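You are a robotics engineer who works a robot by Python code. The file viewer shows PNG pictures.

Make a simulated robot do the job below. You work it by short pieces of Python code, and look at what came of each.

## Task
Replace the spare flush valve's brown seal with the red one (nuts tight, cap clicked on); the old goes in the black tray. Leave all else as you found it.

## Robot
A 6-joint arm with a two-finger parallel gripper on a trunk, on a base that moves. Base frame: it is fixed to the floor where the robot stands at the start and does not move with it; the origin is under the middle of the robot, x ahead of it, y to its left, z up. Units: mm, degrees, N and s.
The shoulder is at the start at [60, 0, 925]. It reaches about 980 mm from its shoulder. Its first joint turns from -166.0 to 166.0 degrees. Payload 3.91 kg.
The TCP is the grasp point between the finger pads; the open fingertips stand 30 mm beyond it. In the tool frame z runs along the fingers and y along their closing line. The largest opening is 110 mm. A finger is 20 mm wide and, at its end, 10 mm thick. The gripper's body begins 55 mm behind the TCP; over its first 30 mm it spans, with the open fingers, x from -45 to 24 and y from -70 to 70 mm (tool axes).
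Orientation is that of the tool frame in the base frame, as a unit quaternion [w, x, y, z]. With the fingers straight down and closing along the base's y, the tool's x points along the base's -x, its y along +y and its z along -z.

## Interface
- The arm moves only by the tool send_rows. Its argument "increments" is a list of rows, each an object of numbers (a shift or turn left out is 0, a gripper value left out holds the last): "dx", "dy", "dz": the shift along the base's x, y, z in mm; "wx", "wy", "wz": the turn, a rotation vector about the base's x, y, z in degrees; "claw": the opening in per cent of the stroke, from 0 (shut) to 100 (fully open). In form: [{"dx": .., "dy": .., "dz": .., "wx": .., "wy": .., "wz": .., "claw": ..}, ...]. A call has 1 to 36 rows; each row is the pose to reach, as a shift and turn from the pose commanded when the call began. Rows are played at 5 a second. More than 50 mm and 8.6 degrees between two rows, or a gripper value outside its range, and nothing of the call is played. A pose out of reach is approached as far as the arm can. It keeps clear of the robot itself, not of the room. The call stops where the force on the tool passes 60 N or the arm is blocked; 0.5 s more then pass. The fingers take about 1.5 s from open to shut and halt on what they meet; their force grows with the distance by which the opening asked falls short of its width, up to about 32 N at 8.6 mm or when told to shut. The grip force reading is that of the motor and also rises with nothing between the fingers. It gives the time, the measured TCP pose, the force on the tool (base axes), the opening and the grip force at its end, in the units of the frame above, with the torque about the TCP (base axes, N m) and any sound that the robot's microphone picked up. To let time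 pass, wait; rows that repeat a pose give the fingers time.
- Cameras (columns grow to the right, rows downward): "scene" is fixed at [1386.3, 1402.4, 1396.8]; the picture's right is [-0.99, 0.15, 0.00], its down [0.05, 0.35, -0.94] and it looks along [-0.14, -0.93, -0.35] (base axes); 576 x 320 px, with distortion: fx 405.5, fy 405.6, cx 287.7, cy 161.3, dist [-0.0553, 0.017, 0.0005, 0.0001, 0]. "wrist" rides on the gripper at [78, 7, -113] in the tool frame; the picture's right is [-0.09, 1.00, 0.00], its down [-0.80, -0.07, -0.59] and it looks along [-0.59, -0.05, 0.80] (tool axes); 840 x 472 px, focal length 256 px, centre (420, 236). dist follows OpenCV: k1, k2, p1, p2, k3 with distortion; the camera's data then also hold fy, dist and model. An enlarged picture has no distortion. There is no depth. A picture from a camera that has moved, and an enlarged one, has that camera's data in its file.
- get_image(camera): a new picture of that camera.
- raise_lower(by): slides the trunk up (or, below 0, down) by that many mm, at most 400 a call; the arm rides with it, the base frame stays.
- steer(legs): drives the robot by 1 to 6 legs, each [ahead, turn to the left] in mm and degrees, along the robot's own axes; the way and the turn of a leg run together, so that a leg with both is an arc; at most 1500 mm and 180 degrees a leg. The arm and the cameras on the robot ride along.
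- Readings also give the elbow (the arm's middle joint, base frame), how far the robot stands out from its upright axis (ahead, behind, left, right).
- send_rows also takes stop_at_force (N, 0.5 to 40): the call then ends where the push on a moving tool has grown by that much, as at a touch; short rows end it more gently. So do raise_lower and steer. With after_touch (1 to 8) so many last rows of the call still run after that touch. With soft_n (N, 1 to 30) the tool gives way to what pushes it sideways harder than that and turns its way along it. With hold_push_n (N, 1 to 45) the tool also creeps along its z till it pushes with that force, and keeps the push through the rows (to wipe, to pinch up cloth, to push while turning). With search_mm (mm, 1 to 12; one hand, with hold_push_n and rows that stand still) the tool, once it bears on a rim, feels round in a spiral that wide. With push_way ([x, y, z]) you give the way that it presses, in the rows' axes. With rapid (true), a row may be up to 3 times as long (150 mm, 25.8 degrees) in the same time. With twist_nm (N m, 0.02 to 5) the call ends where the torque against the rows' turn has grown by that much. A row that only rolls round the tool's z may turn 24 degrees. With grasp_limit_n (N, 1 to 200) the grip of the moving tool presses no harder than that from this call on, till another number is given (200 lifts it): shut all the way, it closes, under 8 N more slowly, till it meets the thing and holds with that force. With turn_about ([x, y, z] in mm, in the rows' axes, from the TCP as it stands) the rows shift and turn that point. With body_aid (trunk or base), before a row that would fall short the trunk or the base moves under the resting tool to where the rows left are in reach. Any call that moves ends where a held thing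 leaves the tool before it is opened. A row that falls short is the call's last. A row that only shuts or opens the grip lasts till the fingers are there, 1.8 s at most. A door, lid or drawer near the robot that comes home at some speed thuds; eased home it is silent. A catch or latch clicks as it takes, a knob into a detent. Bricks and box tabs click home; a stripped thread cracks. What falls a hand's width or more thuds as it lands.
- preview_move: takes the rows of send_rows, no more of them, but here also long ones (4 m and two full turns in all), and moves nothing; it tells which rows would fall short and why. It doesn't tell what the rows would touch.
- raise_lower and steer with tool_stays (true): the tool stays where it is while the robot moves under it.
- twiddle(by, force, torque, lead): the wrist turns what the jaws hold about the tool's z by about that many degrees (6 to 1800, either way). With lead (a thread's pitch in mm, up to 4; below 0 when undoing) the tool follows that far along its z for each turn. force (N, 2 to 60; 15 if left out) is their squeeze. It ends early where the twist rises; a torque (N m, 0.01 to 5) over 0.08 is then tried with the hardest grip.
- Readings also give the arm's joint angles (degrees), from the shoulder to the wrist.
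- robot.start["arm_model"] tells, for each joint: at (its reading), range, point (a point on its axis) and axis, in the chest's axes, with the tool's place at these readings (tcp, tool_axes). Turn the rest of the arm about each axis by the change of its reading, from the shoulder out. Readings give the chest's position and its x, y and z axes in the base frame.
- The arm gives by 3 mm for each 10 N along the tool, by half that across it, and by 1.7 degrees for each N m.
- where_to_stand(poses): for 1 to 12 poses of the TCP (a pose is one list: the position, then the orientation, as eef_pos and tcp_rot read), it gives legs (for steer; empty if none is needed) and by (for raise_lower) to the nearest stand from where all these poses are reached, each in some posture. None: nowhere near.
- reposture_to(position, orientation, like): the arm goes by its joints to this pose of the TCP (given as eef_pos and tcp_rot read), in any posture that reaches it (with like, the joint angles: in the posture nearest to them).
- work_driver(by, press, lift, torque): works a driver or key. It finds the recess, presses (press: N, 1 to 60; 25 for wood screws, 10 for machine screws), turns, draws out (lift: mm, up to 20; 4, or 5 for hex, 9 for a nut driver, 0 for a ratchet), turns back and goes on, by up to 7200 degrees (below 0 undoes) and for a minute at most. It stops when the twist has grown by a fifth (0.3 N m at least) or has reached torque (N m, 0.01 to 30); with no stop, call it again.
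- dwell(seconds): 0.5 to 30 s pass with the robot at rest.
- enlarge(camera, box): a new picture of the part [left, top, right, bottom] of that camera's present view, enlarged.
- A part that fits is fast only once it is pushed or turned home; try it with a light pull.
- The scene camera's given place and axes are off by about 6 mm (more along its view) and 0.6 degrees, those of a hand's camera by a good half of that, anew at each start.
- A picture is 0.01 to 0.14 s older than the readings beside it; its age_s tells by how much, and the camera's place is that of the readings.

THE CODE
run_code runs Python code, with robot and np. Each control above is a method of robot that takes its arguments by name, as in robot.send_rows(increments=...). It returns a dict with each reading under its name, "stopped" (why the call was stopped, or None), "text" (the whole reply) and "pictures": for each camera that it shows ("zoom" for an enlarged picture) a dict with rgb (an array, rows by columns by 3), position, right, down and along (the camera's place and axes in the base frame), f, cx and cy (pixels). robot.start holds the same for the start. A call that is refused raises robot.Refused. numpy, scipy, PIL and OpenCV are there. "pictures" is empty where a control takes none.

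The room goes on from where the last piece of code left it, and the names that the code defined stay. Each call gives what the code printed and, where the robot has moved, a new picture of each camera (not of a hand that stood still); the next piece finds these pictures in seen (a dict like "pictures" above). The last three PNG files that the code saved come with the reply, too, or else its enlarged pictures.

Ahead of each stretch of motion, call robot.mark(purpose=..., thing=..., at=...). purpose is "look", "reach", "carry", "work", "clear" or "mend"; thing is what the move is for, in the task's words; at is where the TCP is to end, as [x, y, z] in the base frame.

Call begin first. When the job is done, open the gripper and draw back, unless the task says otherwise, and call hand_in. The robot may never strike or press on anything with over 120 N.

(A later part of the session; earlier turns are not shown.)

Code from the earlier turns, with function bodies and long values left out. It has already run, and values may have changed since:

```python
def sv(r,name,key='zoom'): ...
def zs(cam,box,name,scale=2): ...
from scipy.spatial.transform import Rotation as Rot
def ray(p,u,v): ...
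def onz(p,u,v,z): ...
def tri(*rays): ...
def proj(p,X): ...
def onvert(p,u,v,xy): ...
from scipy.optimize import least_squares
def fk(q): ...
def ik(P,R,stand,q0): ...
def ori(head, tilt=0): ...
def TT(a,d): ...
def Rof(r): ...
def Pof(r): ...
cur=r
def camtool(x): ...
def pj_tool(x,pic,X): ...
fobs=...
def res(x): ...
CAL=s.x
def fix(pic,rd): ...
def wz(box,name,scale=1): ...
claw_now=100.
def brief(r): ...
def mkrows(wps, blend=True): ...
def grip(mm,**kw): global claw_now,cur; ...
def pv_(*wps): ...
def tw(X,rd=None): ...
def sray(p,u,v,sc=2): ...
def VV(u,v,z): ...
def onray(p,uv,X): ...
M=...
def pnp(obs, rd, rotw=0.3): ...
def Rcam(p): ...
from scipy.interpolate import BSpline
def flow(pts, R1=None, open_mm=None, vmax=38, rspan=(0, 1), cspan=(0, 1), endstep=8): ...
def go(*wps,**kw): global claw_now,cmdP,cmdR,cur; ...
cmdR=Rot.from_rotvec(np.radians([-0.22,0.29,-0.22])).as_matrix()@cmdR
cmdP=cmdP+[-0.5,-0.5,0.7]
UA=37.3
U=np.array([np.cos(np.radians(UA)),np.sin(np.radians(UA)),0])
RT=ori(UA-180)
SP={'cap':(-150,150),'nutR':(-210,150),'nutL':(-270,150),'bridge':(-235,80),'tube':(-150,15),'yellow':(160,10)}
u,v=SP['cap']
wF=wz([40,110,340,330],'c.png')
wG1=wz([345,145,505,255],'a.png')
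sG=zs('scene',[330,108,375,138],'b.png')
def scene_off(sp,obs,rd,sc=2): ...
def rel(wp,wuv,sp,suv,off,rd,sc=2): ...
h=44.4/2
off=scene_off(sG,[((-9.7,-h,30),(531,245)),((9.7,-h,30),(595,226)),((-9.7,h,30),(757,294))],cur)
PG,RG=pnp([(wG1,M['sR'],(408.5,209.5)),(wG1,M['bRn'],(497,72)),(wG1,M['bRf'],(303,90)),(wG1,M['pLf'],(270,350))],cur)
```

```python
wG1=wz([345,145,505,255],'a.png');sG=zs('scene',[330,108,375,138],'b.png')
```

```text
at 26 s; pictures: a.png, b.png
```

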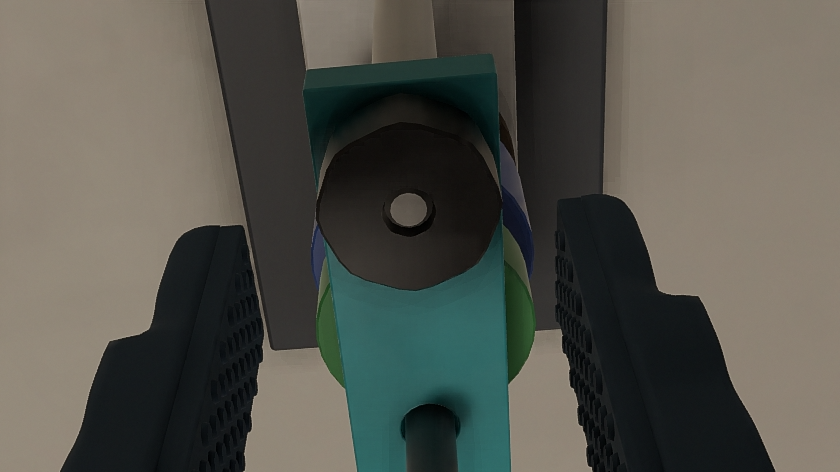

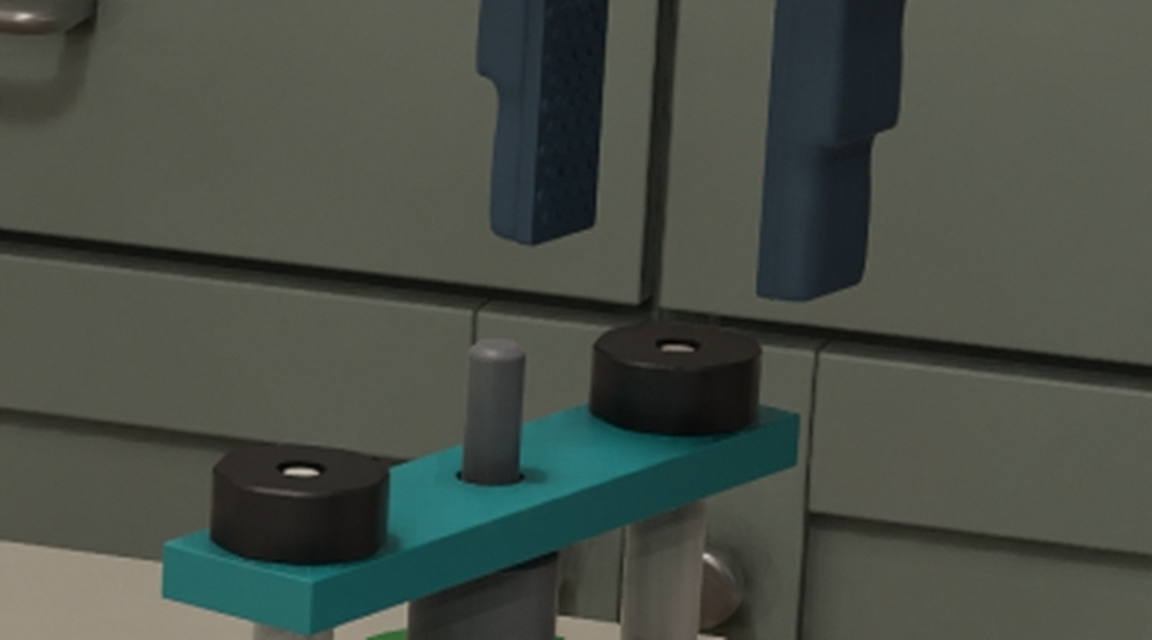

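```python
fobs=[(a,(X[0],X[1]+np.sign(X[1])*1.0,X[2]),uv) for a,X,uv in fobs]+[(wG1,(9.7,-23.2,30),(243,224)),(wG1,(9.7,23.2,30),(558,198))]
s=least_squares(res,np.zeros(6)); CAL=s.x; print(camtool(CAL)[0],CAL,s.fun.round(1))
def toolray(pic,uv):
    t,Rc=camtool(CAL);d=Rc@np.array([(uv[0]-pic['cx'])/pic['f'],(uv[1]-pic['cy'])/pic['f'],1]);return t,d/np.linalg.norm(d)
def tool_at_z(pic,uv,z):
    t,d=toolray(pic,uv);return t+d*(z-t[2])/d[2]
print(tool_at_z(wG1,(408.5,209.5),46))
# re-anchor the command chain on the picture: the stud is at (0.9,0.9,46) in the tool frame
cmdP=M['sR']-cmdR@np.array([0.9,0.9,46.0]);print(cmdP)
go((VV(-54.25,0,1003.6),RT,None,10))
wH0=wz([365,165,485,265],'a.png')
robot.mark(purpose='work',thing='right nut',at=VV(-54.2,0,1005).round().tolist())
r=robot.twiddle(by=-360,force=25,torque=0.6,lead=-1.5);cur=r;print(r['text'])
wH=wz([365,165,485,265],'b.png');sH=zs('scene',[330,108,375,138],'c.png')
```

```text
[  83.23    6.36 -115.87] [ 3.23 -1.14 -3.57 -0.16  0.49 -0.14] [ 0.1  0.7 -0.  -0.8  0.   0.6  0.4 -0.3 -0.5  0.3 -0.3 -0.9 -0.1  0.3  1.2 -1.7 -0.5  0.4 -0.3  1.1  1.1 -0.4 -1.2 -0.4  1.2 -0.4]
[ 1.96  0.91 46.  ]
[ 908.43  -32.68 1030.19]
stop: None | P [906.2, -32.6, 1003.0] F [0.8, 0.4, -0.2] M [-0.03, -0.01, 0.0] w 44.4 gf 0.0 q [6.9, 12.8, 0.0, 81.4, 0.0, 85.8, -73.9]
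    joints allow a turn about the tool's z of: [240.0, -90.0]
    rows 3 err P [-0.98 -0.07 -0.6 ] R [-0.04  0.11  0.04]
time_s: 58.6
eef_pos: [906.6, -34.1, 1003.4]
tcp_rot: [0.0, -0.319, 0.948, 0.0]
contact_force: [-0.3, -0.1, 0.3]
mean force: [-0.27, 0.14, 0.23]
moment: [0.0, 0.0, 0.05]
width: 44.9
gripper_force: 0.0
joint angles: [7.1, 12.9, 0.0, 81.2, 0.1, 86.0, -73.9]
elbow: [607.1, 186.9, 1195.4]
trunk travel left (down, up): [-240.0, 370.0]
robot x, y, heading: [452.7, 292.0, -29.7]
stands out: [615.0, 260.0, 263.0, 263.0]
chest position: [454.6, 292.8, 814.9]
chest axes: [[0.8698, -0.4934, -0.0001], [0.4934, 0.8698, 0.0], [0.0001, 0.0, 1.0]]
fingers rolled: -360.0
strokes: 3
at 59 s; pictures: scene, wrist, a.png, b.png, c.png
```

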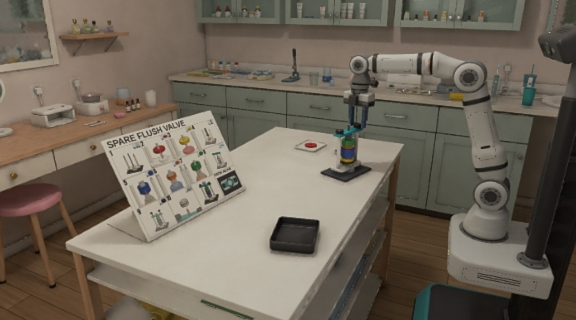

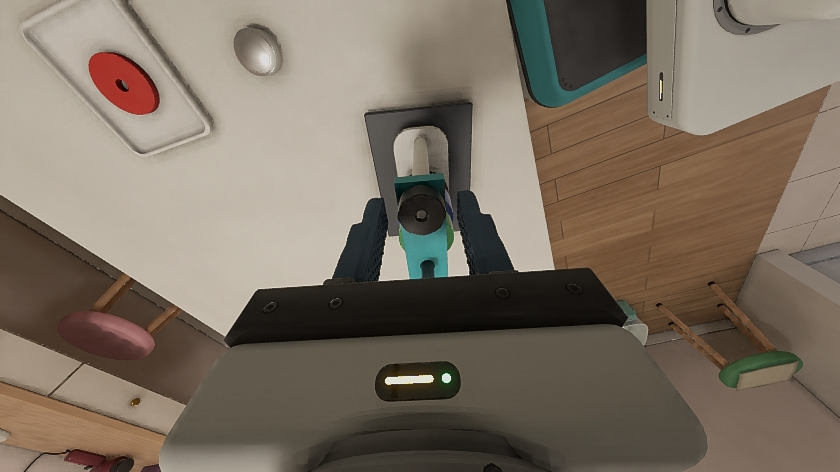

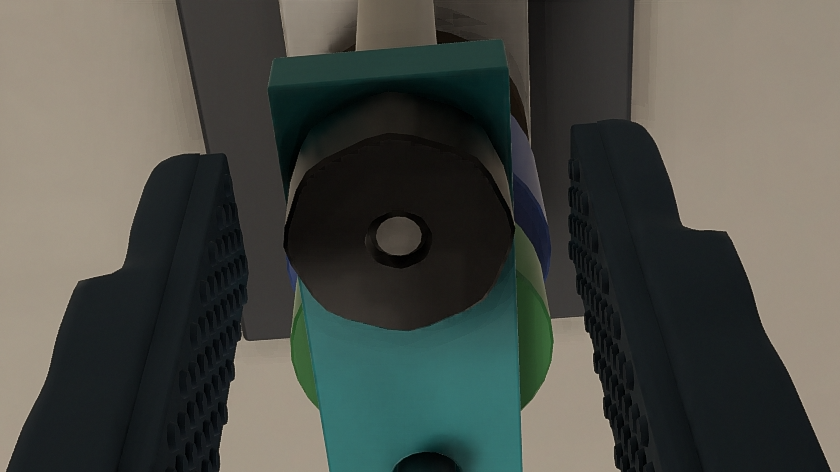

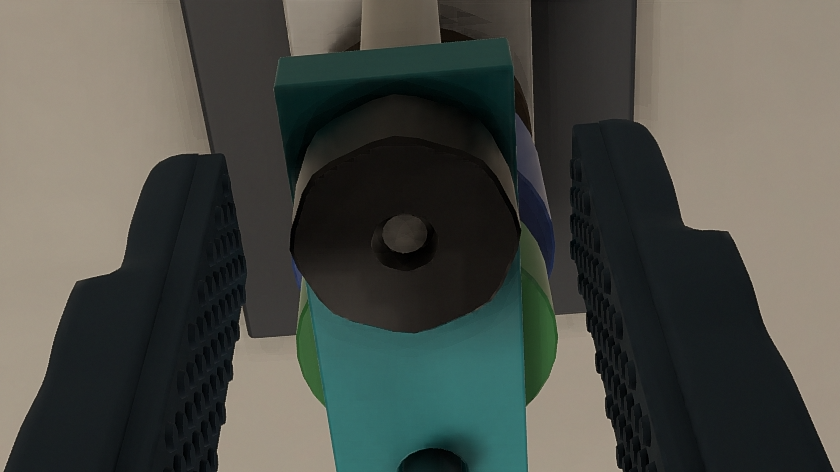

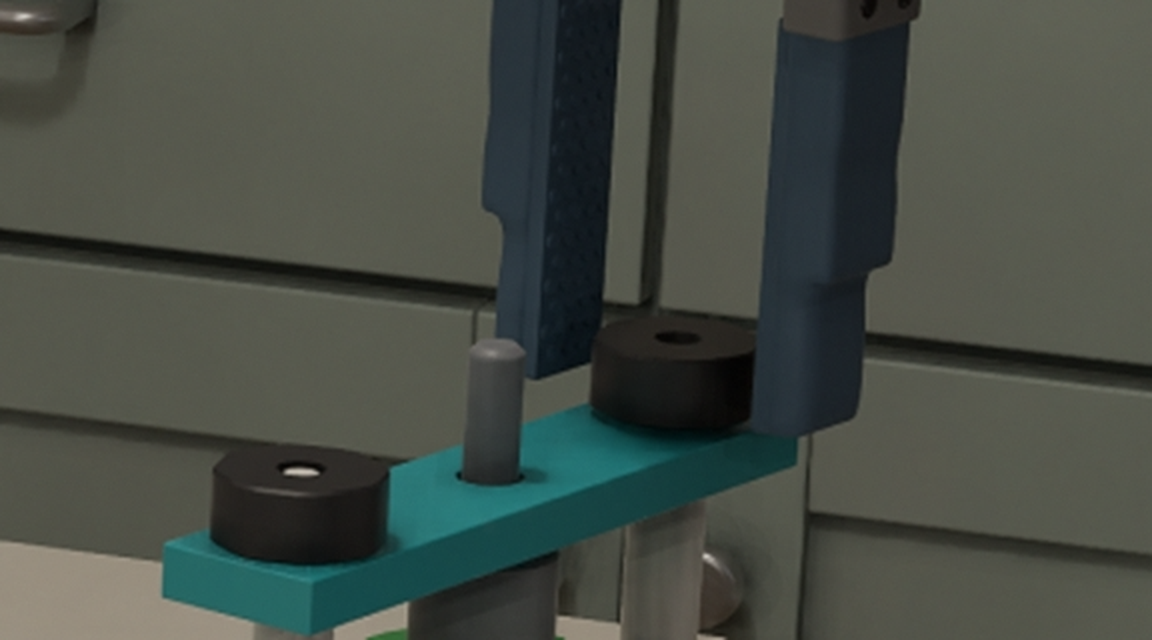

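```python
import time;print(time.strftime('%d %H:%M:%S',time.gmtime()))
r=robot.twiddle(by=-1800,force=20,lead=-1.5);cur=r;print(r['text'])
wH=wz([365,165,485,265],'b.png');sH=zs('scene',[330,108,375,138],'c.png')
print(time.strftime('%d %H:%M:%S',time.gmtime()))
```

```text
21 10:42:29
time_s: 114.3
eef_pos: [906.6, -32.0, 1011.6]
tcp_rot: [0.004, 0.806, -0.592, -0.003]
contact_force: [-0.9, -1.6, -0.4]
moment: [-0.06, 0.02, 0.0]
width: 29.0
gripper_force: 18.8
joint angles: [6.7, 13.0, 0.0, 79.7, -0.4, 87.5, -143.6]
elbow: [610.7, 186.4, 1194.3]
trunk travel left (down, up): [-240.0, 370.0]
robot x, y, heading: [452.7, 292.0, -29.7]
stands out: [631.0, 260.0, 263.0, 263.0]
chest position: [454.5, 292.7, 814.9]
chest axes: [[0.8698, -0.4934, -0.0001], [0.4934, 0.8698, 0.0001], [0.0001, -0.0002, 1.0]]
fingers rolled: -790.0
strokes: 5
stopped: it has come off its thread and is still held
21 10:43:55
at 114 s; pictures: scene, wrist, b.png, c.png
```

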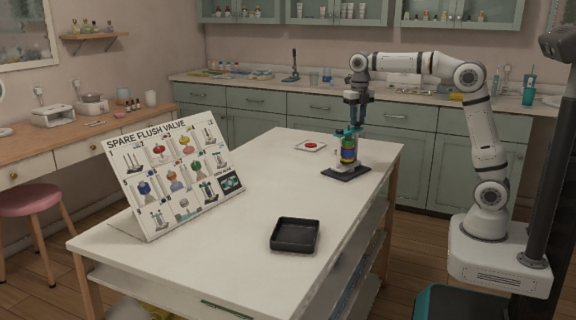

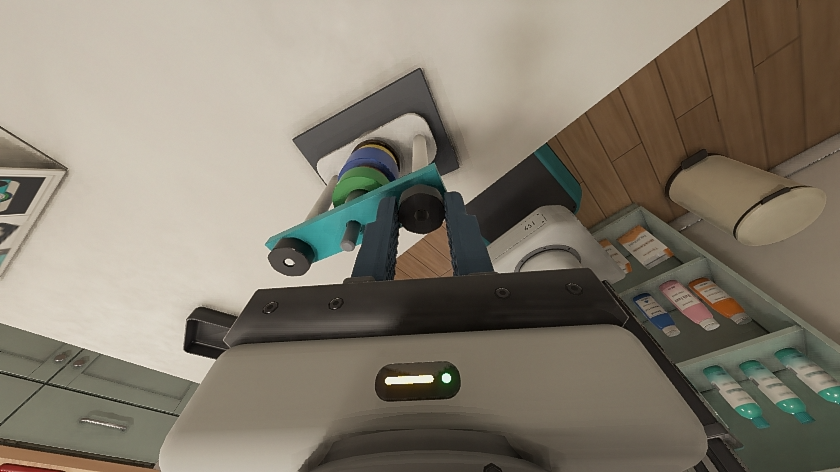

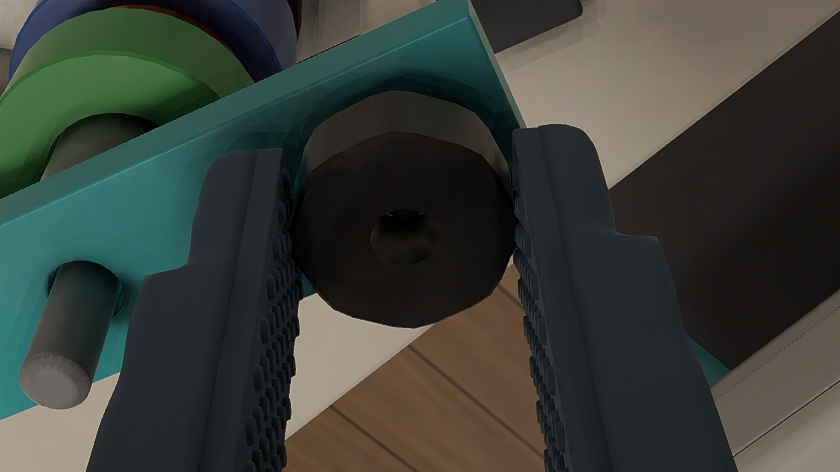

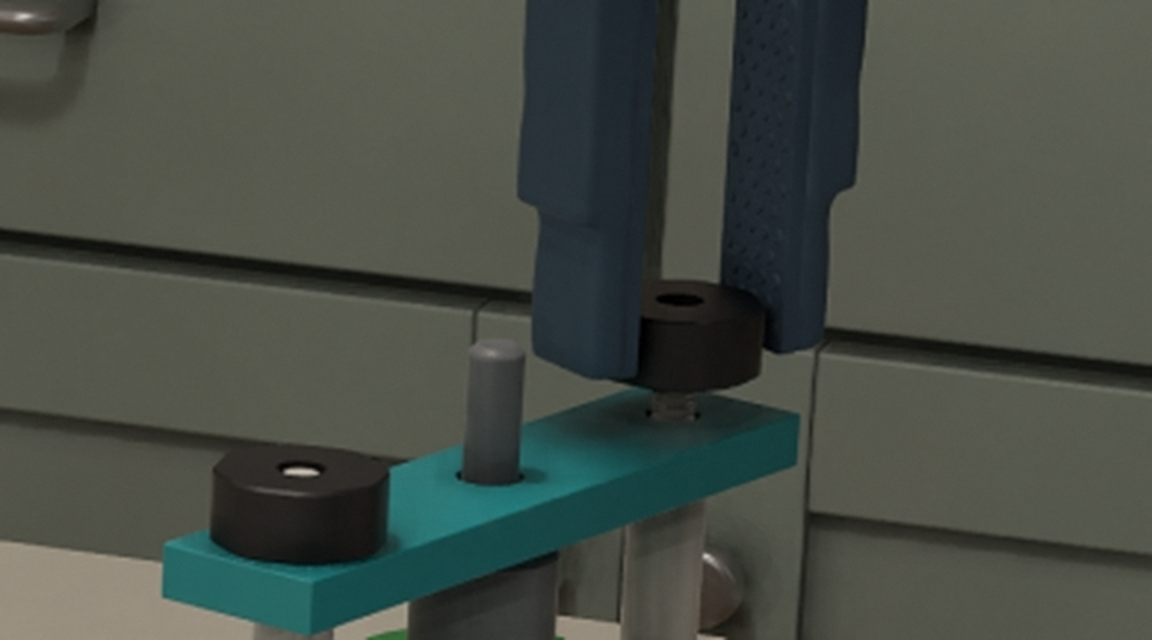

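```python
def yaw(r): 
    x=Rof(r)[:,0];return np.degrees(np.arctan2(x[1],x[0]))
print(yaw(cur));cmdR=ori(UA-180+70);cmdP=VV(-54.25,0,1012.2);claw_now=0.
nutheld=wH
def lift(dz,step=6): return (cmdP+[0,0,dz],None,None,step)
def chain(first,pts,**kw):
    # straight start, then a smooth curve
    global cmdP
    keep=cmdP.copy();cmdP=np.array(first[-1][0],float);w=flow(pts,**kw);cmdP=keep;return list(first)+w
u,v=SP['nutR']
robot.mark(purpose='carry',thing='right nut',at=VV(u,v,834).round().tolist())
robot.send_rows.__doc__
r=go(*chain([lift(14,7)],[VV(-60,5,1050),VV(u,v,1000),VV(u,v,841)],R1=RT))
r=go((VV(u,v,829),None,None,2),stop_at_force=3)
wI=wz([365,165,485,265],'b.png')
```

```text
-72.59394653776629
stop: None | P [874.6, -247.3, 839.4] F [-0.5, -0.2, -0.1] M [0.02, 0.0, 0.04] w 29.0 gf 31.1 q [24.7, 35.9, 0.0, 71.0, -0.1, 73.7, -91.8]
    joints allow a turn about the tool's z of: [260.0, -80.0]
    rows 14 err P [ 0.42 -1.07 -1.6 ] R [0.43 0.51 0.26]
stop: stopped in row 6: the force on the tool changed by as much as was asked; the commanded pose now lies on the row's line, as far along as the tool got | P [874.4, -247.1, 833.0] F [1.5, -0.3, 0.3] M [0.01, -0.03, 0.0] w 29.0 gf 31.0 q [24.7, 36.2, 0.0, 71.7, -0.1, 72.7, -91.9]
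    joints allow a turn about the tool's z of: [260.0, -80.0]
    stopped in row 6: the force on the tool changed by as much as was asked; the commanded pose now lies on the row's line, as far along as the tool got
    rows 6 err P [ 0.22 -0.87  4.  ] R [0.47 0.4  0.4 ]
at 119 s; pictures: scene, wrist, b.png
```

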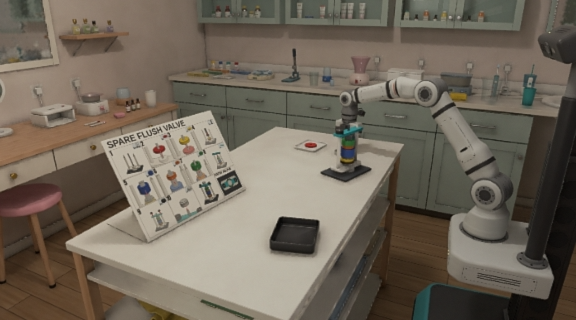

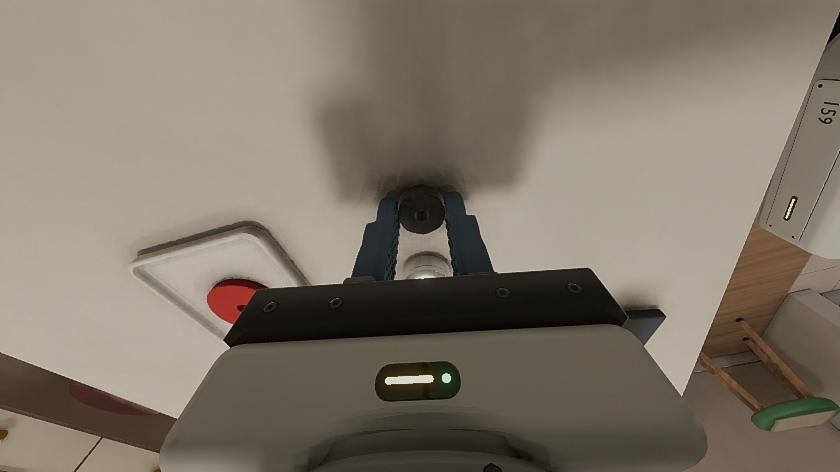

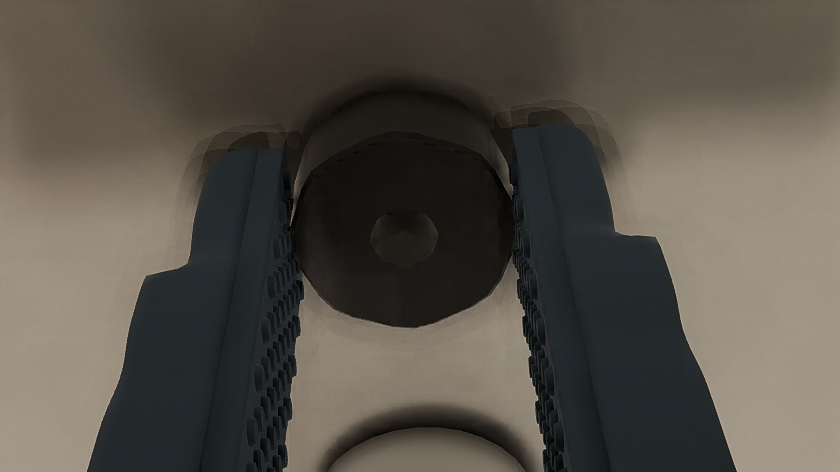

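```python
cmdP[2]=833.8;nutRP=cmdP.copy()
cmdR=Rot.from_rotvec(np.radians([0.35,0.4,0.3])).as_matrix()@cmdR
robot.mark(purpose='clear',thing='right nut',at=VV(-210,150,870).round().tolist())
grip(44)
robot.mark(purpose='reach',thing='left nut',at=VV(54.2,0,1003).round().tolist())
go(*flow([VV(-210,150,1010),VV(30,45,1065),VV(54.25,0,1028)],RT))
wJ=wz([365,135,485,235],'a.png');sJ=zs('scene',[322,110,367,140],'b.png');curJ=cur
```

```text
stop: None | P [874.5, -247.1, 832.6] F [-0.2, 0.1, 0.3] M [0.02, -0.02, 0.0] w 43.9 gf 0.1 q [24.7, 36.2, 0.0, 71.7, -0.1, 72.7, -91.9]
    mean force: [0.53, 0.23, 0.56]
    joints allow a turn about the tool's z of: [260.0, -80.0]
stop: None | P [993.5, 32.8, 1024.7] F [0.4, 0.0, 0.2] M [-0.01, 0.0, -0.03] w 43.9 gf 0.1 q [-4.2, 19.5, 0.0, 68.6, 0.1, 91.6, -62.7]
    joints allow a turn about the tool's z of: [230.0, -110.0]
    rows 14 err P [ 0.01 -0.42 -3.3 ] R [-0.04 -0.25  0.15]
at 123 s; pictures: scene, wrist, a.png, b.png
```

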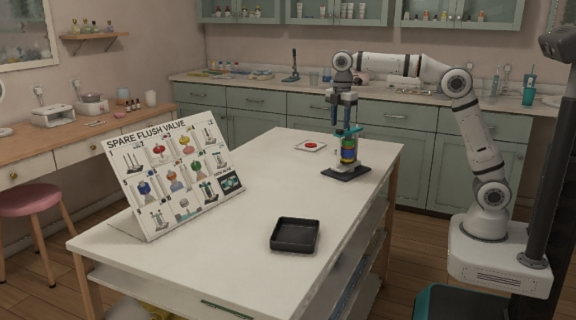

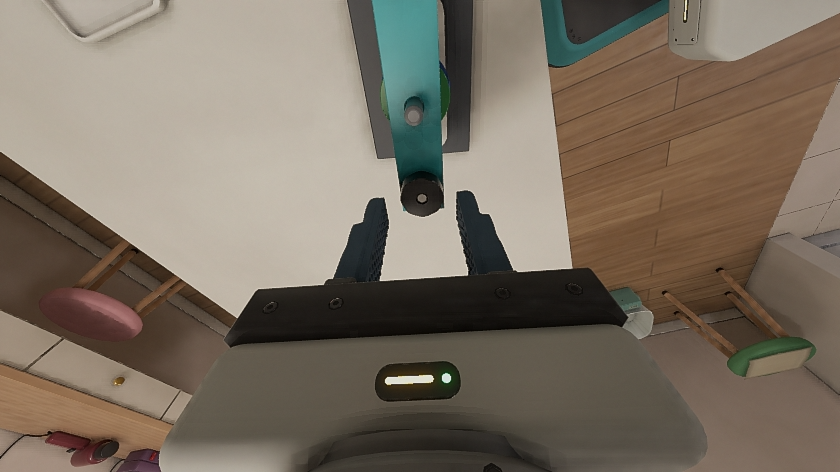

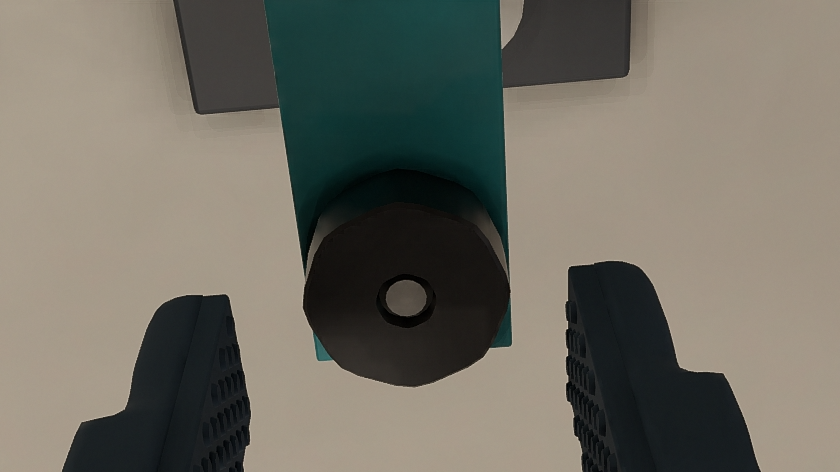

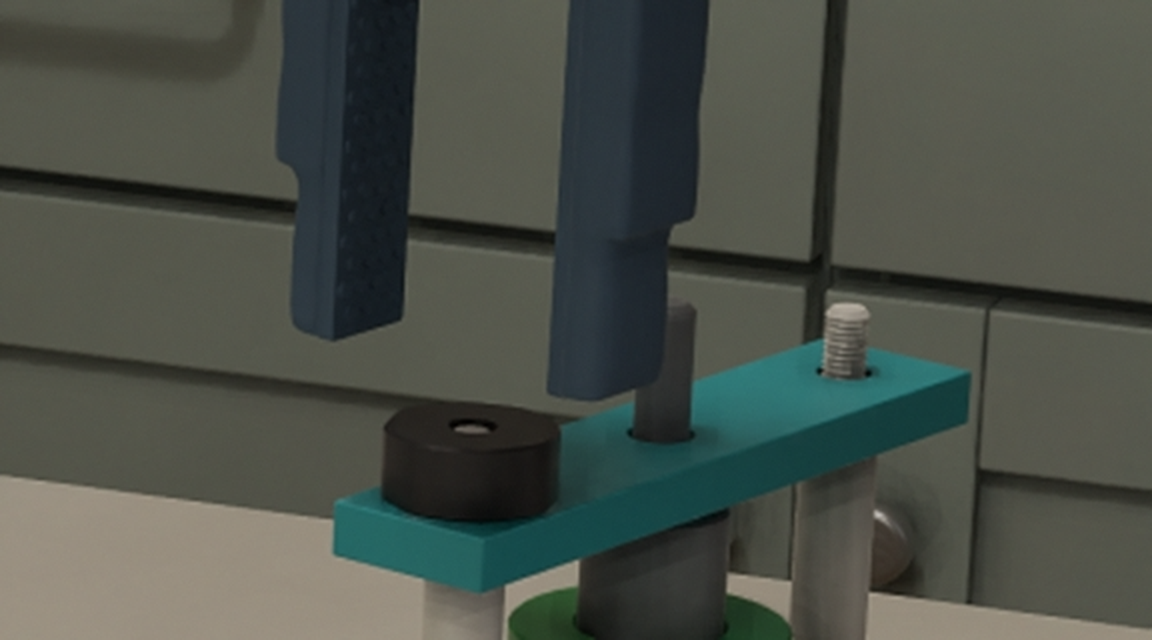

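```python
Xt=tool_at_z(wJ,(406,298),42.3);print(Xt, tool_at_z(wH0,(399,236),19.6), tool_at_z(wH,(404.5,237),17.5))
Xt=Xt-[1.0,0,0]
cmdP=M['sL']-cmdR@Xt;print(cmdP,VV(54.25,0,1028))
go((VV(54.25,0,1003.6),RT,None,10))
wK=wz([365,165,485,265],'a.png')
robot.mark(purpose='work',thing='left nut',at=VV(54.2,0,1011).round().tolist())
r=robot.twiddle(by=-1800,force=25,torque=0.6,lead=-1.5);cur=r;print(r['text'])
wK2=wz([365,165,485,265],'b.png');sK=zs('scene',[322,110,367,140],'c.png')
```

```text
[ 0.56  0.57 42.3 ] [ 0.93 -0.47 19.6 ] [ 1.99  0.32 17.5 ]
[ 993.49   32.49 1026.13] [ 993.49   33.22 1028.  ]
stop: None | P [992.8, 33.1, 1003.9] F [0.4, 0.0, -0.1] M [-0.02, 0.03, 0.01] w 43.9 gf 0.1 q [-4.1, 19.0, 0.0, 72.5, 0.1, 88.2, -62.8]
    joints allow a turn about the tool's z of: [230.0, -110.0]
    rows 3 err P [-0.69 -0.12  0.3 ] R [ 0.04 -0.11  0.15]
time_s: 195.7
eef_pos: [993.9, 32.9, 1007.4]
tcp_rot: [0.0, 0.895, -0.447, -0.008]
contact_force: [0.3, -1.5, 0.4]
mean force: [-0.2, -0.09, 0.04]
moment: [0.01, 0.01, 0.02]
width: 45.0
gripper_force: 0.1
joint angles: [-4.3, 19.9, 0.0, 70.7, 0.0, 90.3, -152.2]
elbow: [661.1, 189.6, 1175.5]
trunk travel left (down, up): [-240.0, 370.0]
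robot x, y, heading: [452.7, 292.0, -29.7]
stands out: [695.0, 260.0, 263.0, 263.0]
chest position: [454.6, 292.7, 814.9]
chest axes: [[0.8698, -0.4934, -0.0002], [0.4934, 0.8698, 0.0], [0.0001, -0.0001, 1.0]]
fingers rolled: -990.0
strokes: 7
at 196 s; pictures: scene, wrist, a.png, b.png, c.png
```

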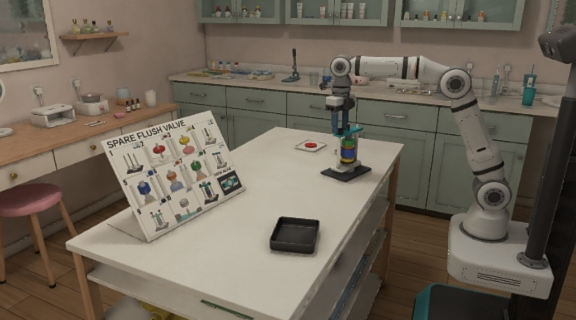

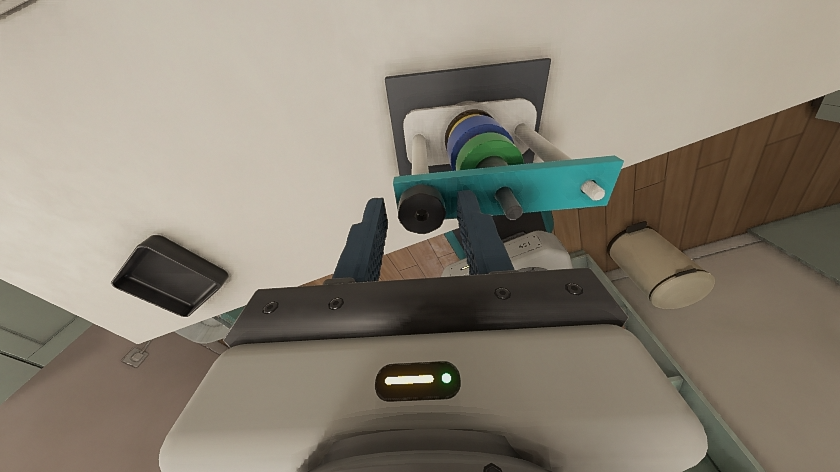

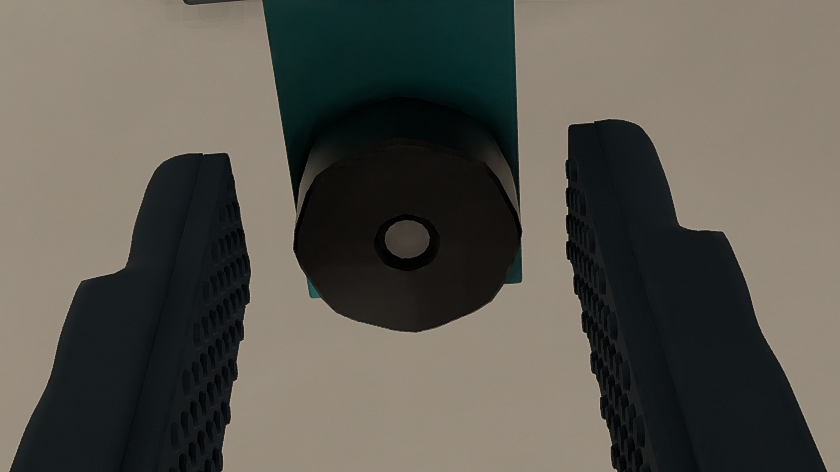

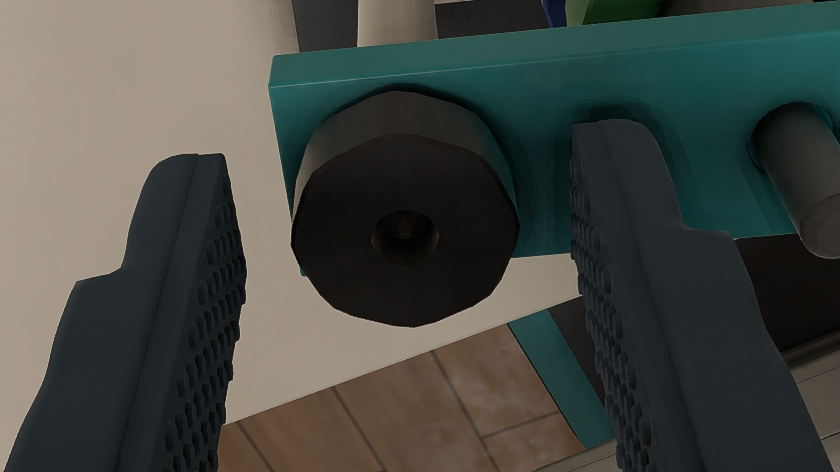

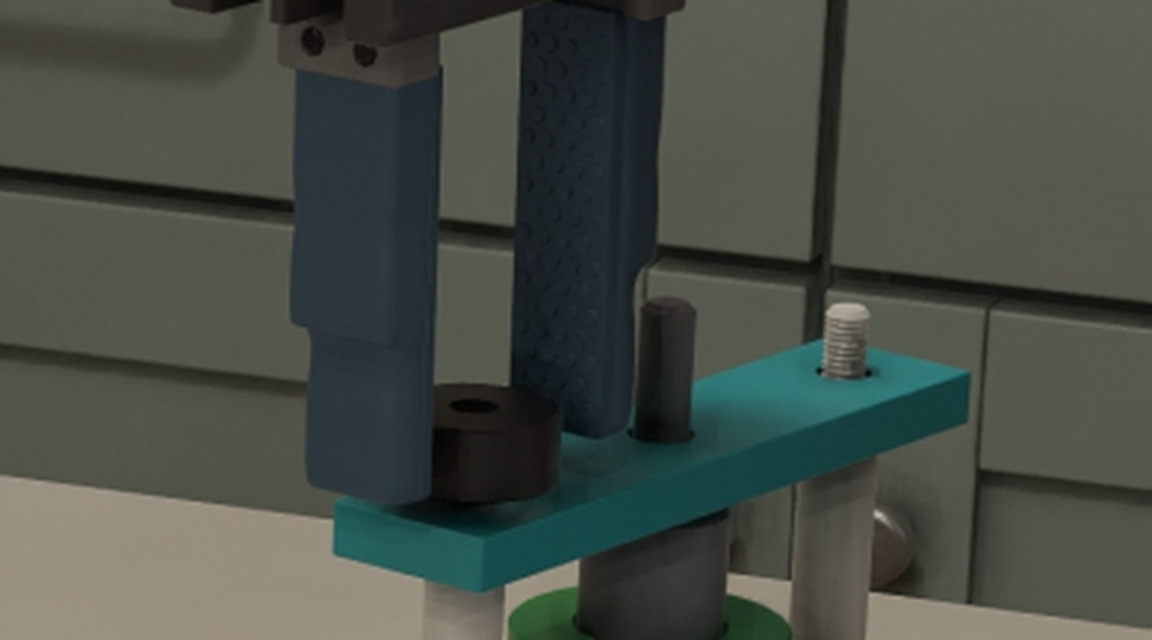

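```python
r=robot.twiddle(by=-720,force=20,lead=-1.25);cur=r;print(r['text'])
wK3=wz([365,165,485,265],'b.png');sK=zs('scene',[322,110,367,140],'c.png')
```

```text
time_s: 212.4
eef_pos: [993.7, 33.0, 1013.8]
tcp_rot: [0.001, 0.895, -0.445, -0.01]
contact_force: [0.6, -0.7, -0.8]
moment: [0.03, -0.04, -0.01]
width: 29.3
gripper_force: 18.4
joint angles: [-4.3, 20.1, 0.0, 69.5, -0.1, 91.5, -152.3]
elbow: [662.9, 185.6, 1176.4]
trunk travel left (down, up): [-240.0, 370.0]
robot x, y, heading: [452.7, 292.0, -29.7]
stands out: [696.0, 260.0, 263.0, 263.0]
chest position: [454.6, 292.7, 814.9]
chest axes: [[0.8698, -0.4934, -0.0002], [0.4934, 0.8698, 0.0], [0.0002, -0.0001, 1.0]]
fingers rolled: -180.0
strokes: 2
stopped: it has come off its thread and is still held
at 212 s; pictures: scene, wrist, b.png, c.png
```

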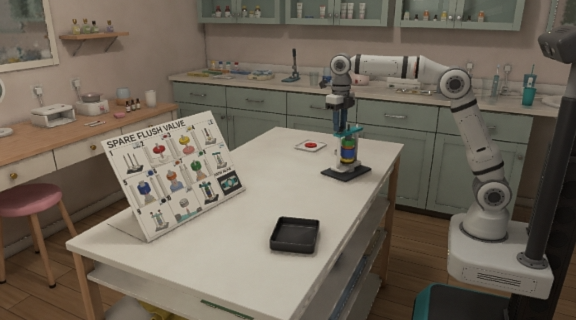

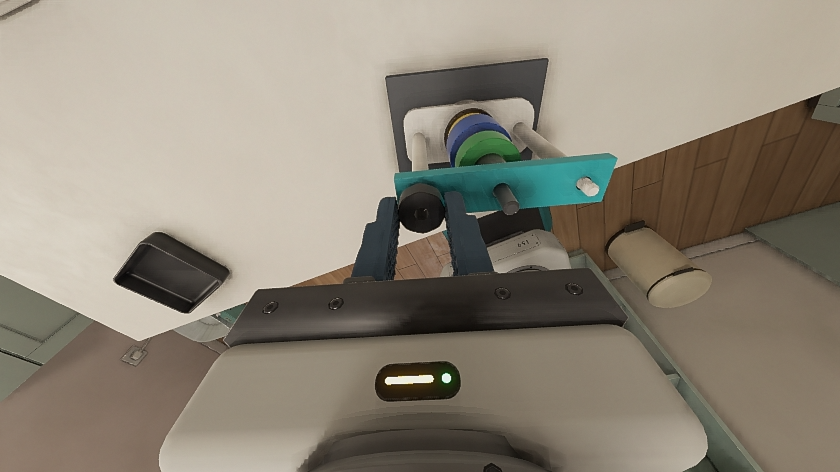

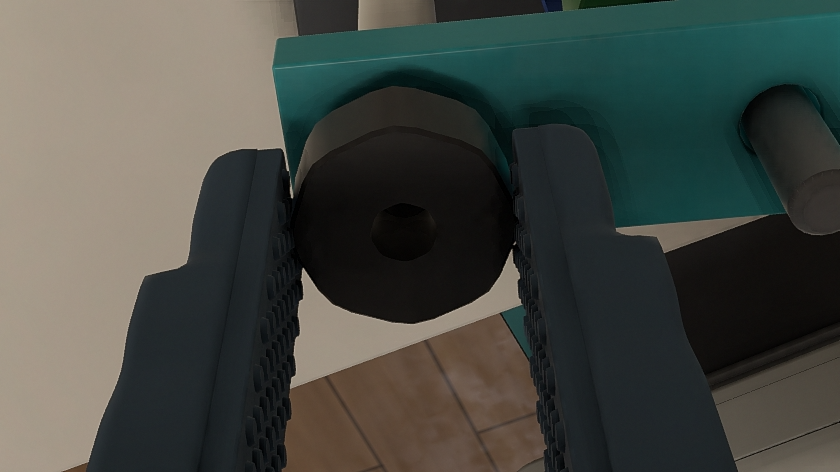

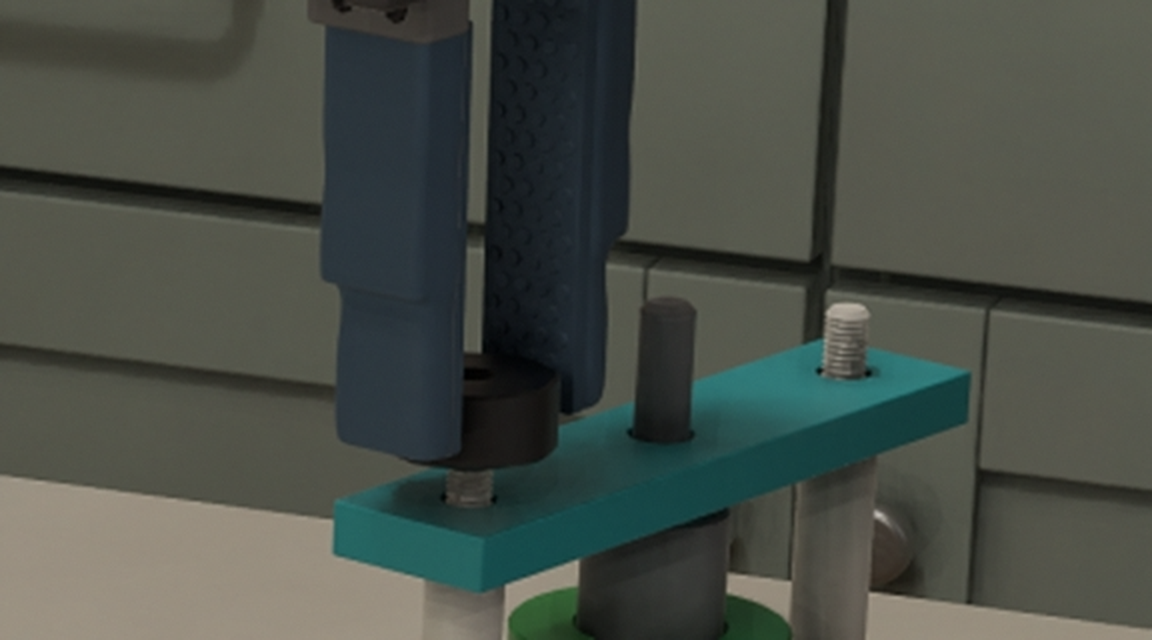

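```python
cmdR=Rof(cur);cmdP=VV(54.25,0,1013.8);claw_now=0.
u,v=SP['nutL']
robot.mark(purpose='carry',thing='left nut',at=VV(u,v,834).round().tolist())
r=go(*chain([lift(14,7)],[VV(45,30,1062),VV(u,v,1010),VV(u,v,842)],R1=RT))
r=go((VV(u,v,829),None,None,2),stop_at_force=3)
wI=wz([365,165,485,265],'b.png')
```

```text
stop: None | P [826.0, -281.8, 840.5] F [-0.4, 0.2, -1.3] M [-0.02, -0.01, -0.01] w 29.1 gf 31.3 q [30.1, 36.1, 0.0, 70.6, 0.0, 73.4, -96.9]
    joints allow a turn about the tool's z of: [270.0, -70.0]
    rows 17 err P [-0.46  0.79 -1.5 ] R [0.07 0.15 0.04]
stop: stopped in row 7: the force on the tool changed by as much as was asked; the commanded pose now lies on the row's line, as far along as the tool got | P [826.6, -283.1, 834.8] F [1.0, 1.1, 1.0] M [0.0, 0.01, 0.01] w 29.1 gf 31.1 q [30.1, 36.6, 0.0, 70.7, 0.0, 72.8, -97.0]
    joints allow a turn about the tool's z of: [270.0, -70.0]
    stopped in row 7: the force on the tool changed by as much as was asked; the commanded pose now lies on the row's line, as far along as the tool got
    rows 7 err P [ 0.14 -0.51  5.8 ] R [0.07 0.15 0.15]
at 218 s; pictures: scene, wrist, b.png
```

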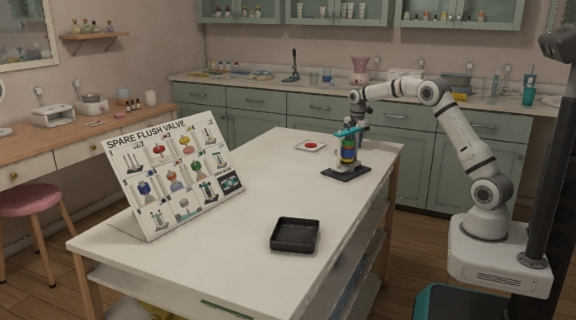

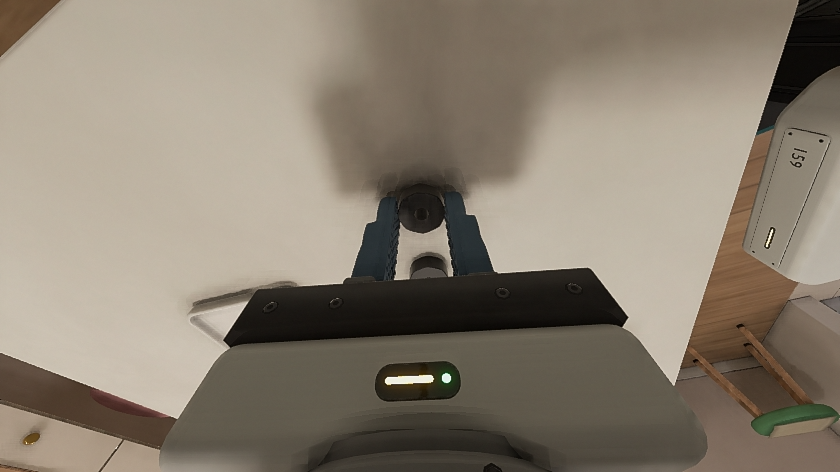

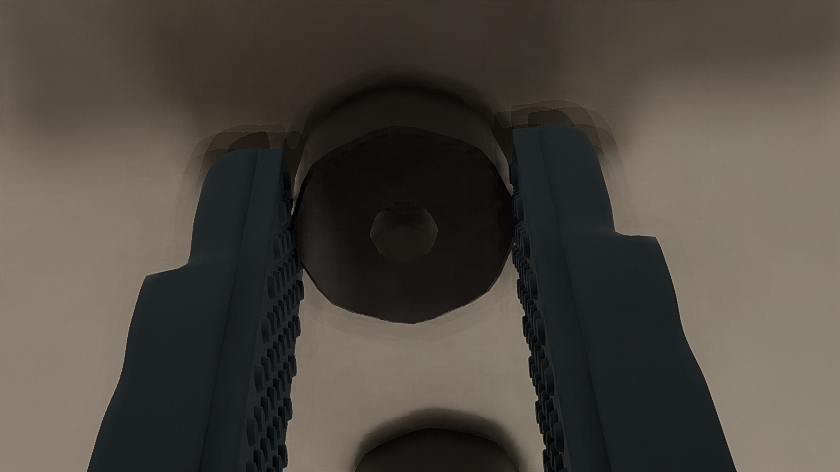

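```python
cmdP[2]=835.0;nutLP=cmdP.copy()
robot.mark(purpose='clear',thing='left nut',at=VV(-270,150,870).round().tolist())
grip(46)
robot.mark(purpose='reach',thing='teal bridge',at=VV(0,0,993).round().tolist())
go(*flow([VV(-270,150,1000),VV(-10,20,1085),VV(0,0,1020)],RT))
wL=wz([340,70,500,290],'a.png');sL=zs('scene',[325,112,370,142],'b.png');curL=cur
wL2=wz([365,165,485,265],'c.png')
```

```text
stop: None | P [827.9, -283.3, 834.0] F [-0.3, 0.2, -0.5] M [-0.01, 0.04, 0.02] w 46.1 gf 0.1 q [30.1, 36.8, 0.0, 70.5, 0.0, 72.8, -96.9]
    mean force: [0.07, 0.29, 0.11]
    joints allow a turn about the tool's z of: [270.0, -70.0]
stop: None | P [951.6, 0.5, 1016.2] F [0.4, 0.2, 0.4] M [-0.02, 0.01, 0.01] w 46.1 gf 0.1 q [0.9, 15.9, 0.0, 75.0, -0.1, 89.2, -67.8]
    joints allow a turn about the tool's z of: [240.0, -100.0]
    rows 15 err P [ 1.27  0.15 -3.8 ] R [-0.04  0.11  0.15]
at 222 s; pictures: scene, wrist, a.png, b.png, c.png
```

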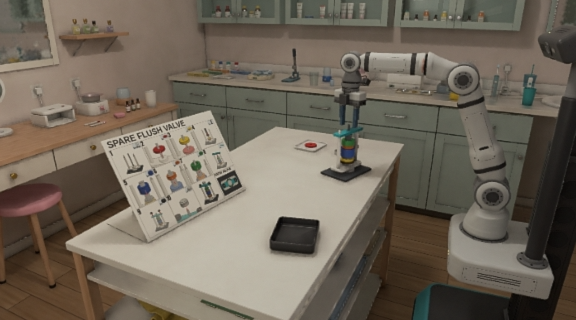

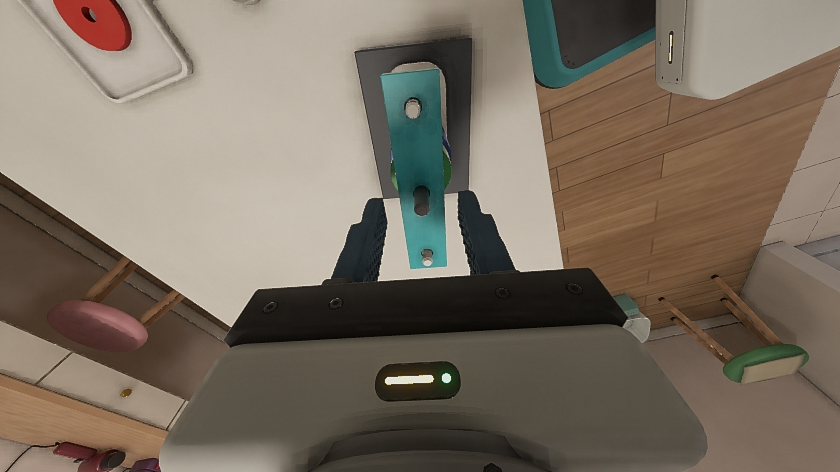

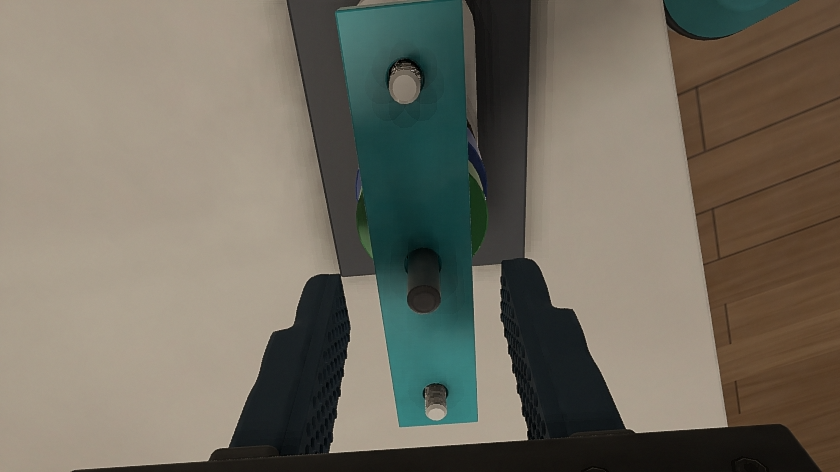

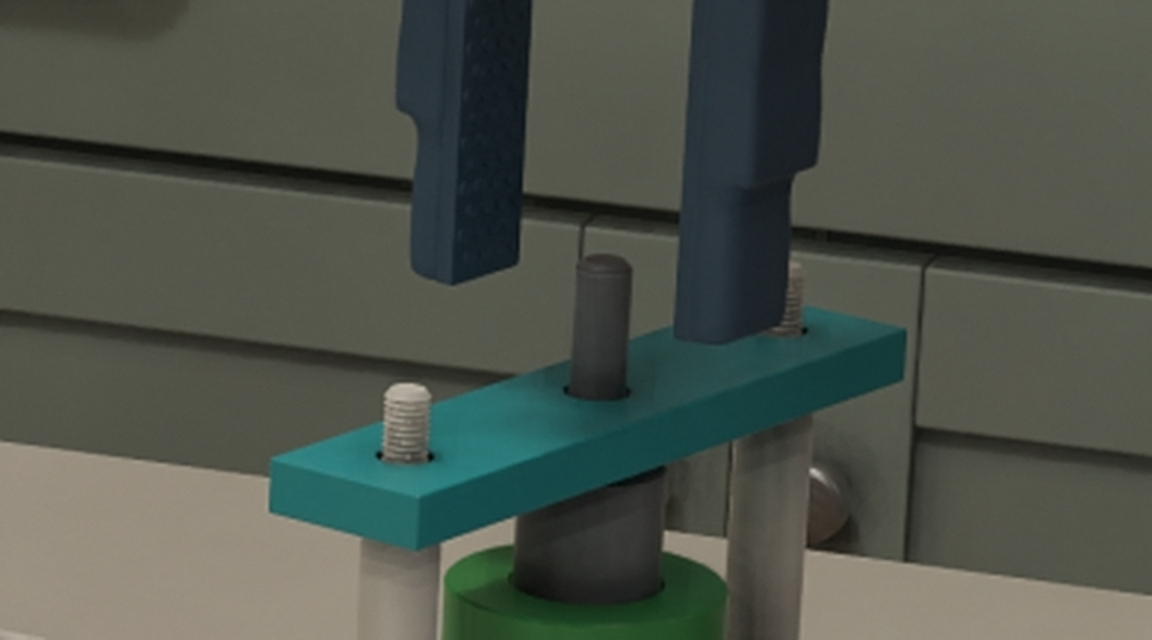

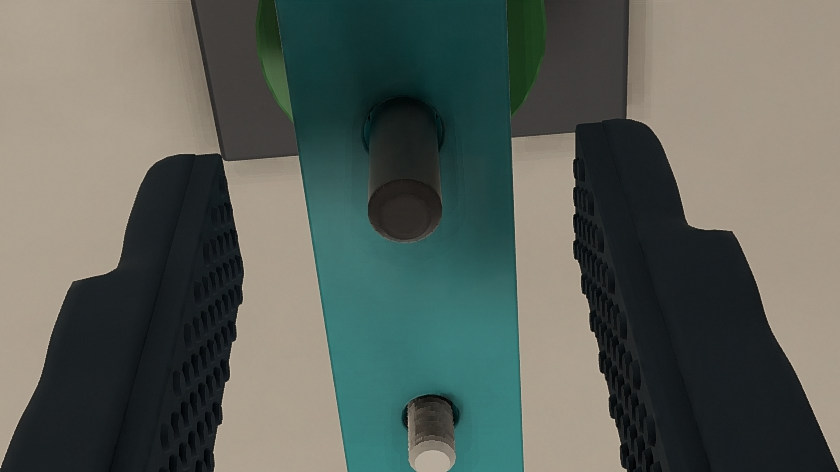

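```python
BIAS=np.array([1.2,0.3,0])
for n,p_,uv,z in [('rod',wL2,(405,214),22.9),('hole',wL2,(403,130),45.9),('sL',wL2,(432.5,458),33),('sR',wL,(404,89),33),('bRf',wL,(336,11),45.9),('bLf',wL,(399,427),45.9),('bLn',wL,(478,421),45.9)]:
    print(n,tool_at_z(p_,uv,z)-BIAS)
```

```text
rod [ 1.03  0.14 22.9 ]
hole [ 1.84  0.05 45.9 ]
sL [-51.3    0.37  33.  ]
sR [55.81 -0.17 33.  ]
bRf [ 72.73 -15.76  45.9 ]
bLf [-69.58 -15.64  45.9 ]
bLn [-69.09  16.02  45.9 ]
at 222 s; pictures: none, as the robot has not moved
```

```python
cmdP=VV(0,0,994.1)-cmdR@np.array([1.5,0.1,22.9]);print(cmdP)
go((VV(0,0,992.6),RT,None,10))
grip(0)
wM=wz([340,70,500,290],'a.png');wM2=wz([365,165,485,265],'b.png');sM=zs('scene',[325,112,370,142],'c.png');curM=cur
robot.mark(purpose='carry',thing='teal bridge',at=VV(*SP['bridge'],833).round().tolist())
go(lift(42,6),stop_at_force=12)
```

```text
[ 951.59    1.18 1017.  ]
stop: None | P [948.5, 0.9, 993.4] F [0.2, 0.8, -0.3] M [-0.02, -0.01, -0.02] w 46.1 gf 0.0 q [1.1, 15.5, 0.0, 79.2, 0.0, 85.4, -68.0]
    joints allow a turn about the tool's z of: [240.0, -100.0]
    rows 3 err P [-1.83  0.55  0.8 ] R [-0.04  0.11  0.15]
stop: None | P [948.7, 0.9, 993.2] F [-0.7, -0.5, 0.3] M [0.04, 0.02, 0.01] w 31.7 gf 31.7 q [1.1, 15.5, 0.0, 79.1, -0.1, 85.4, -68.0]
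    mean force: [-0.45, -0.14, 0.36]
    joints allow a turn about the tool's z of: [240.0, -100.0]
stop: None | P [949.5, 0.7, 1035.7] F [0.3, -0.8, -0.2] M [0.0, 0.0, 0.01] w 31.6 gf 31.5 q [1.2, 16.2, 0.0, 71.7, -0.1, 92.3, -68.0]
    joints allow a turn about the tool's z of: [240.0, -100.0]
    rows 7 err P [-0.83  0.35  1.1 ] R [-0.04  0.11  0.15]
at 226 s; pictures: scene, wrist, a.png, b.png, c.png
```

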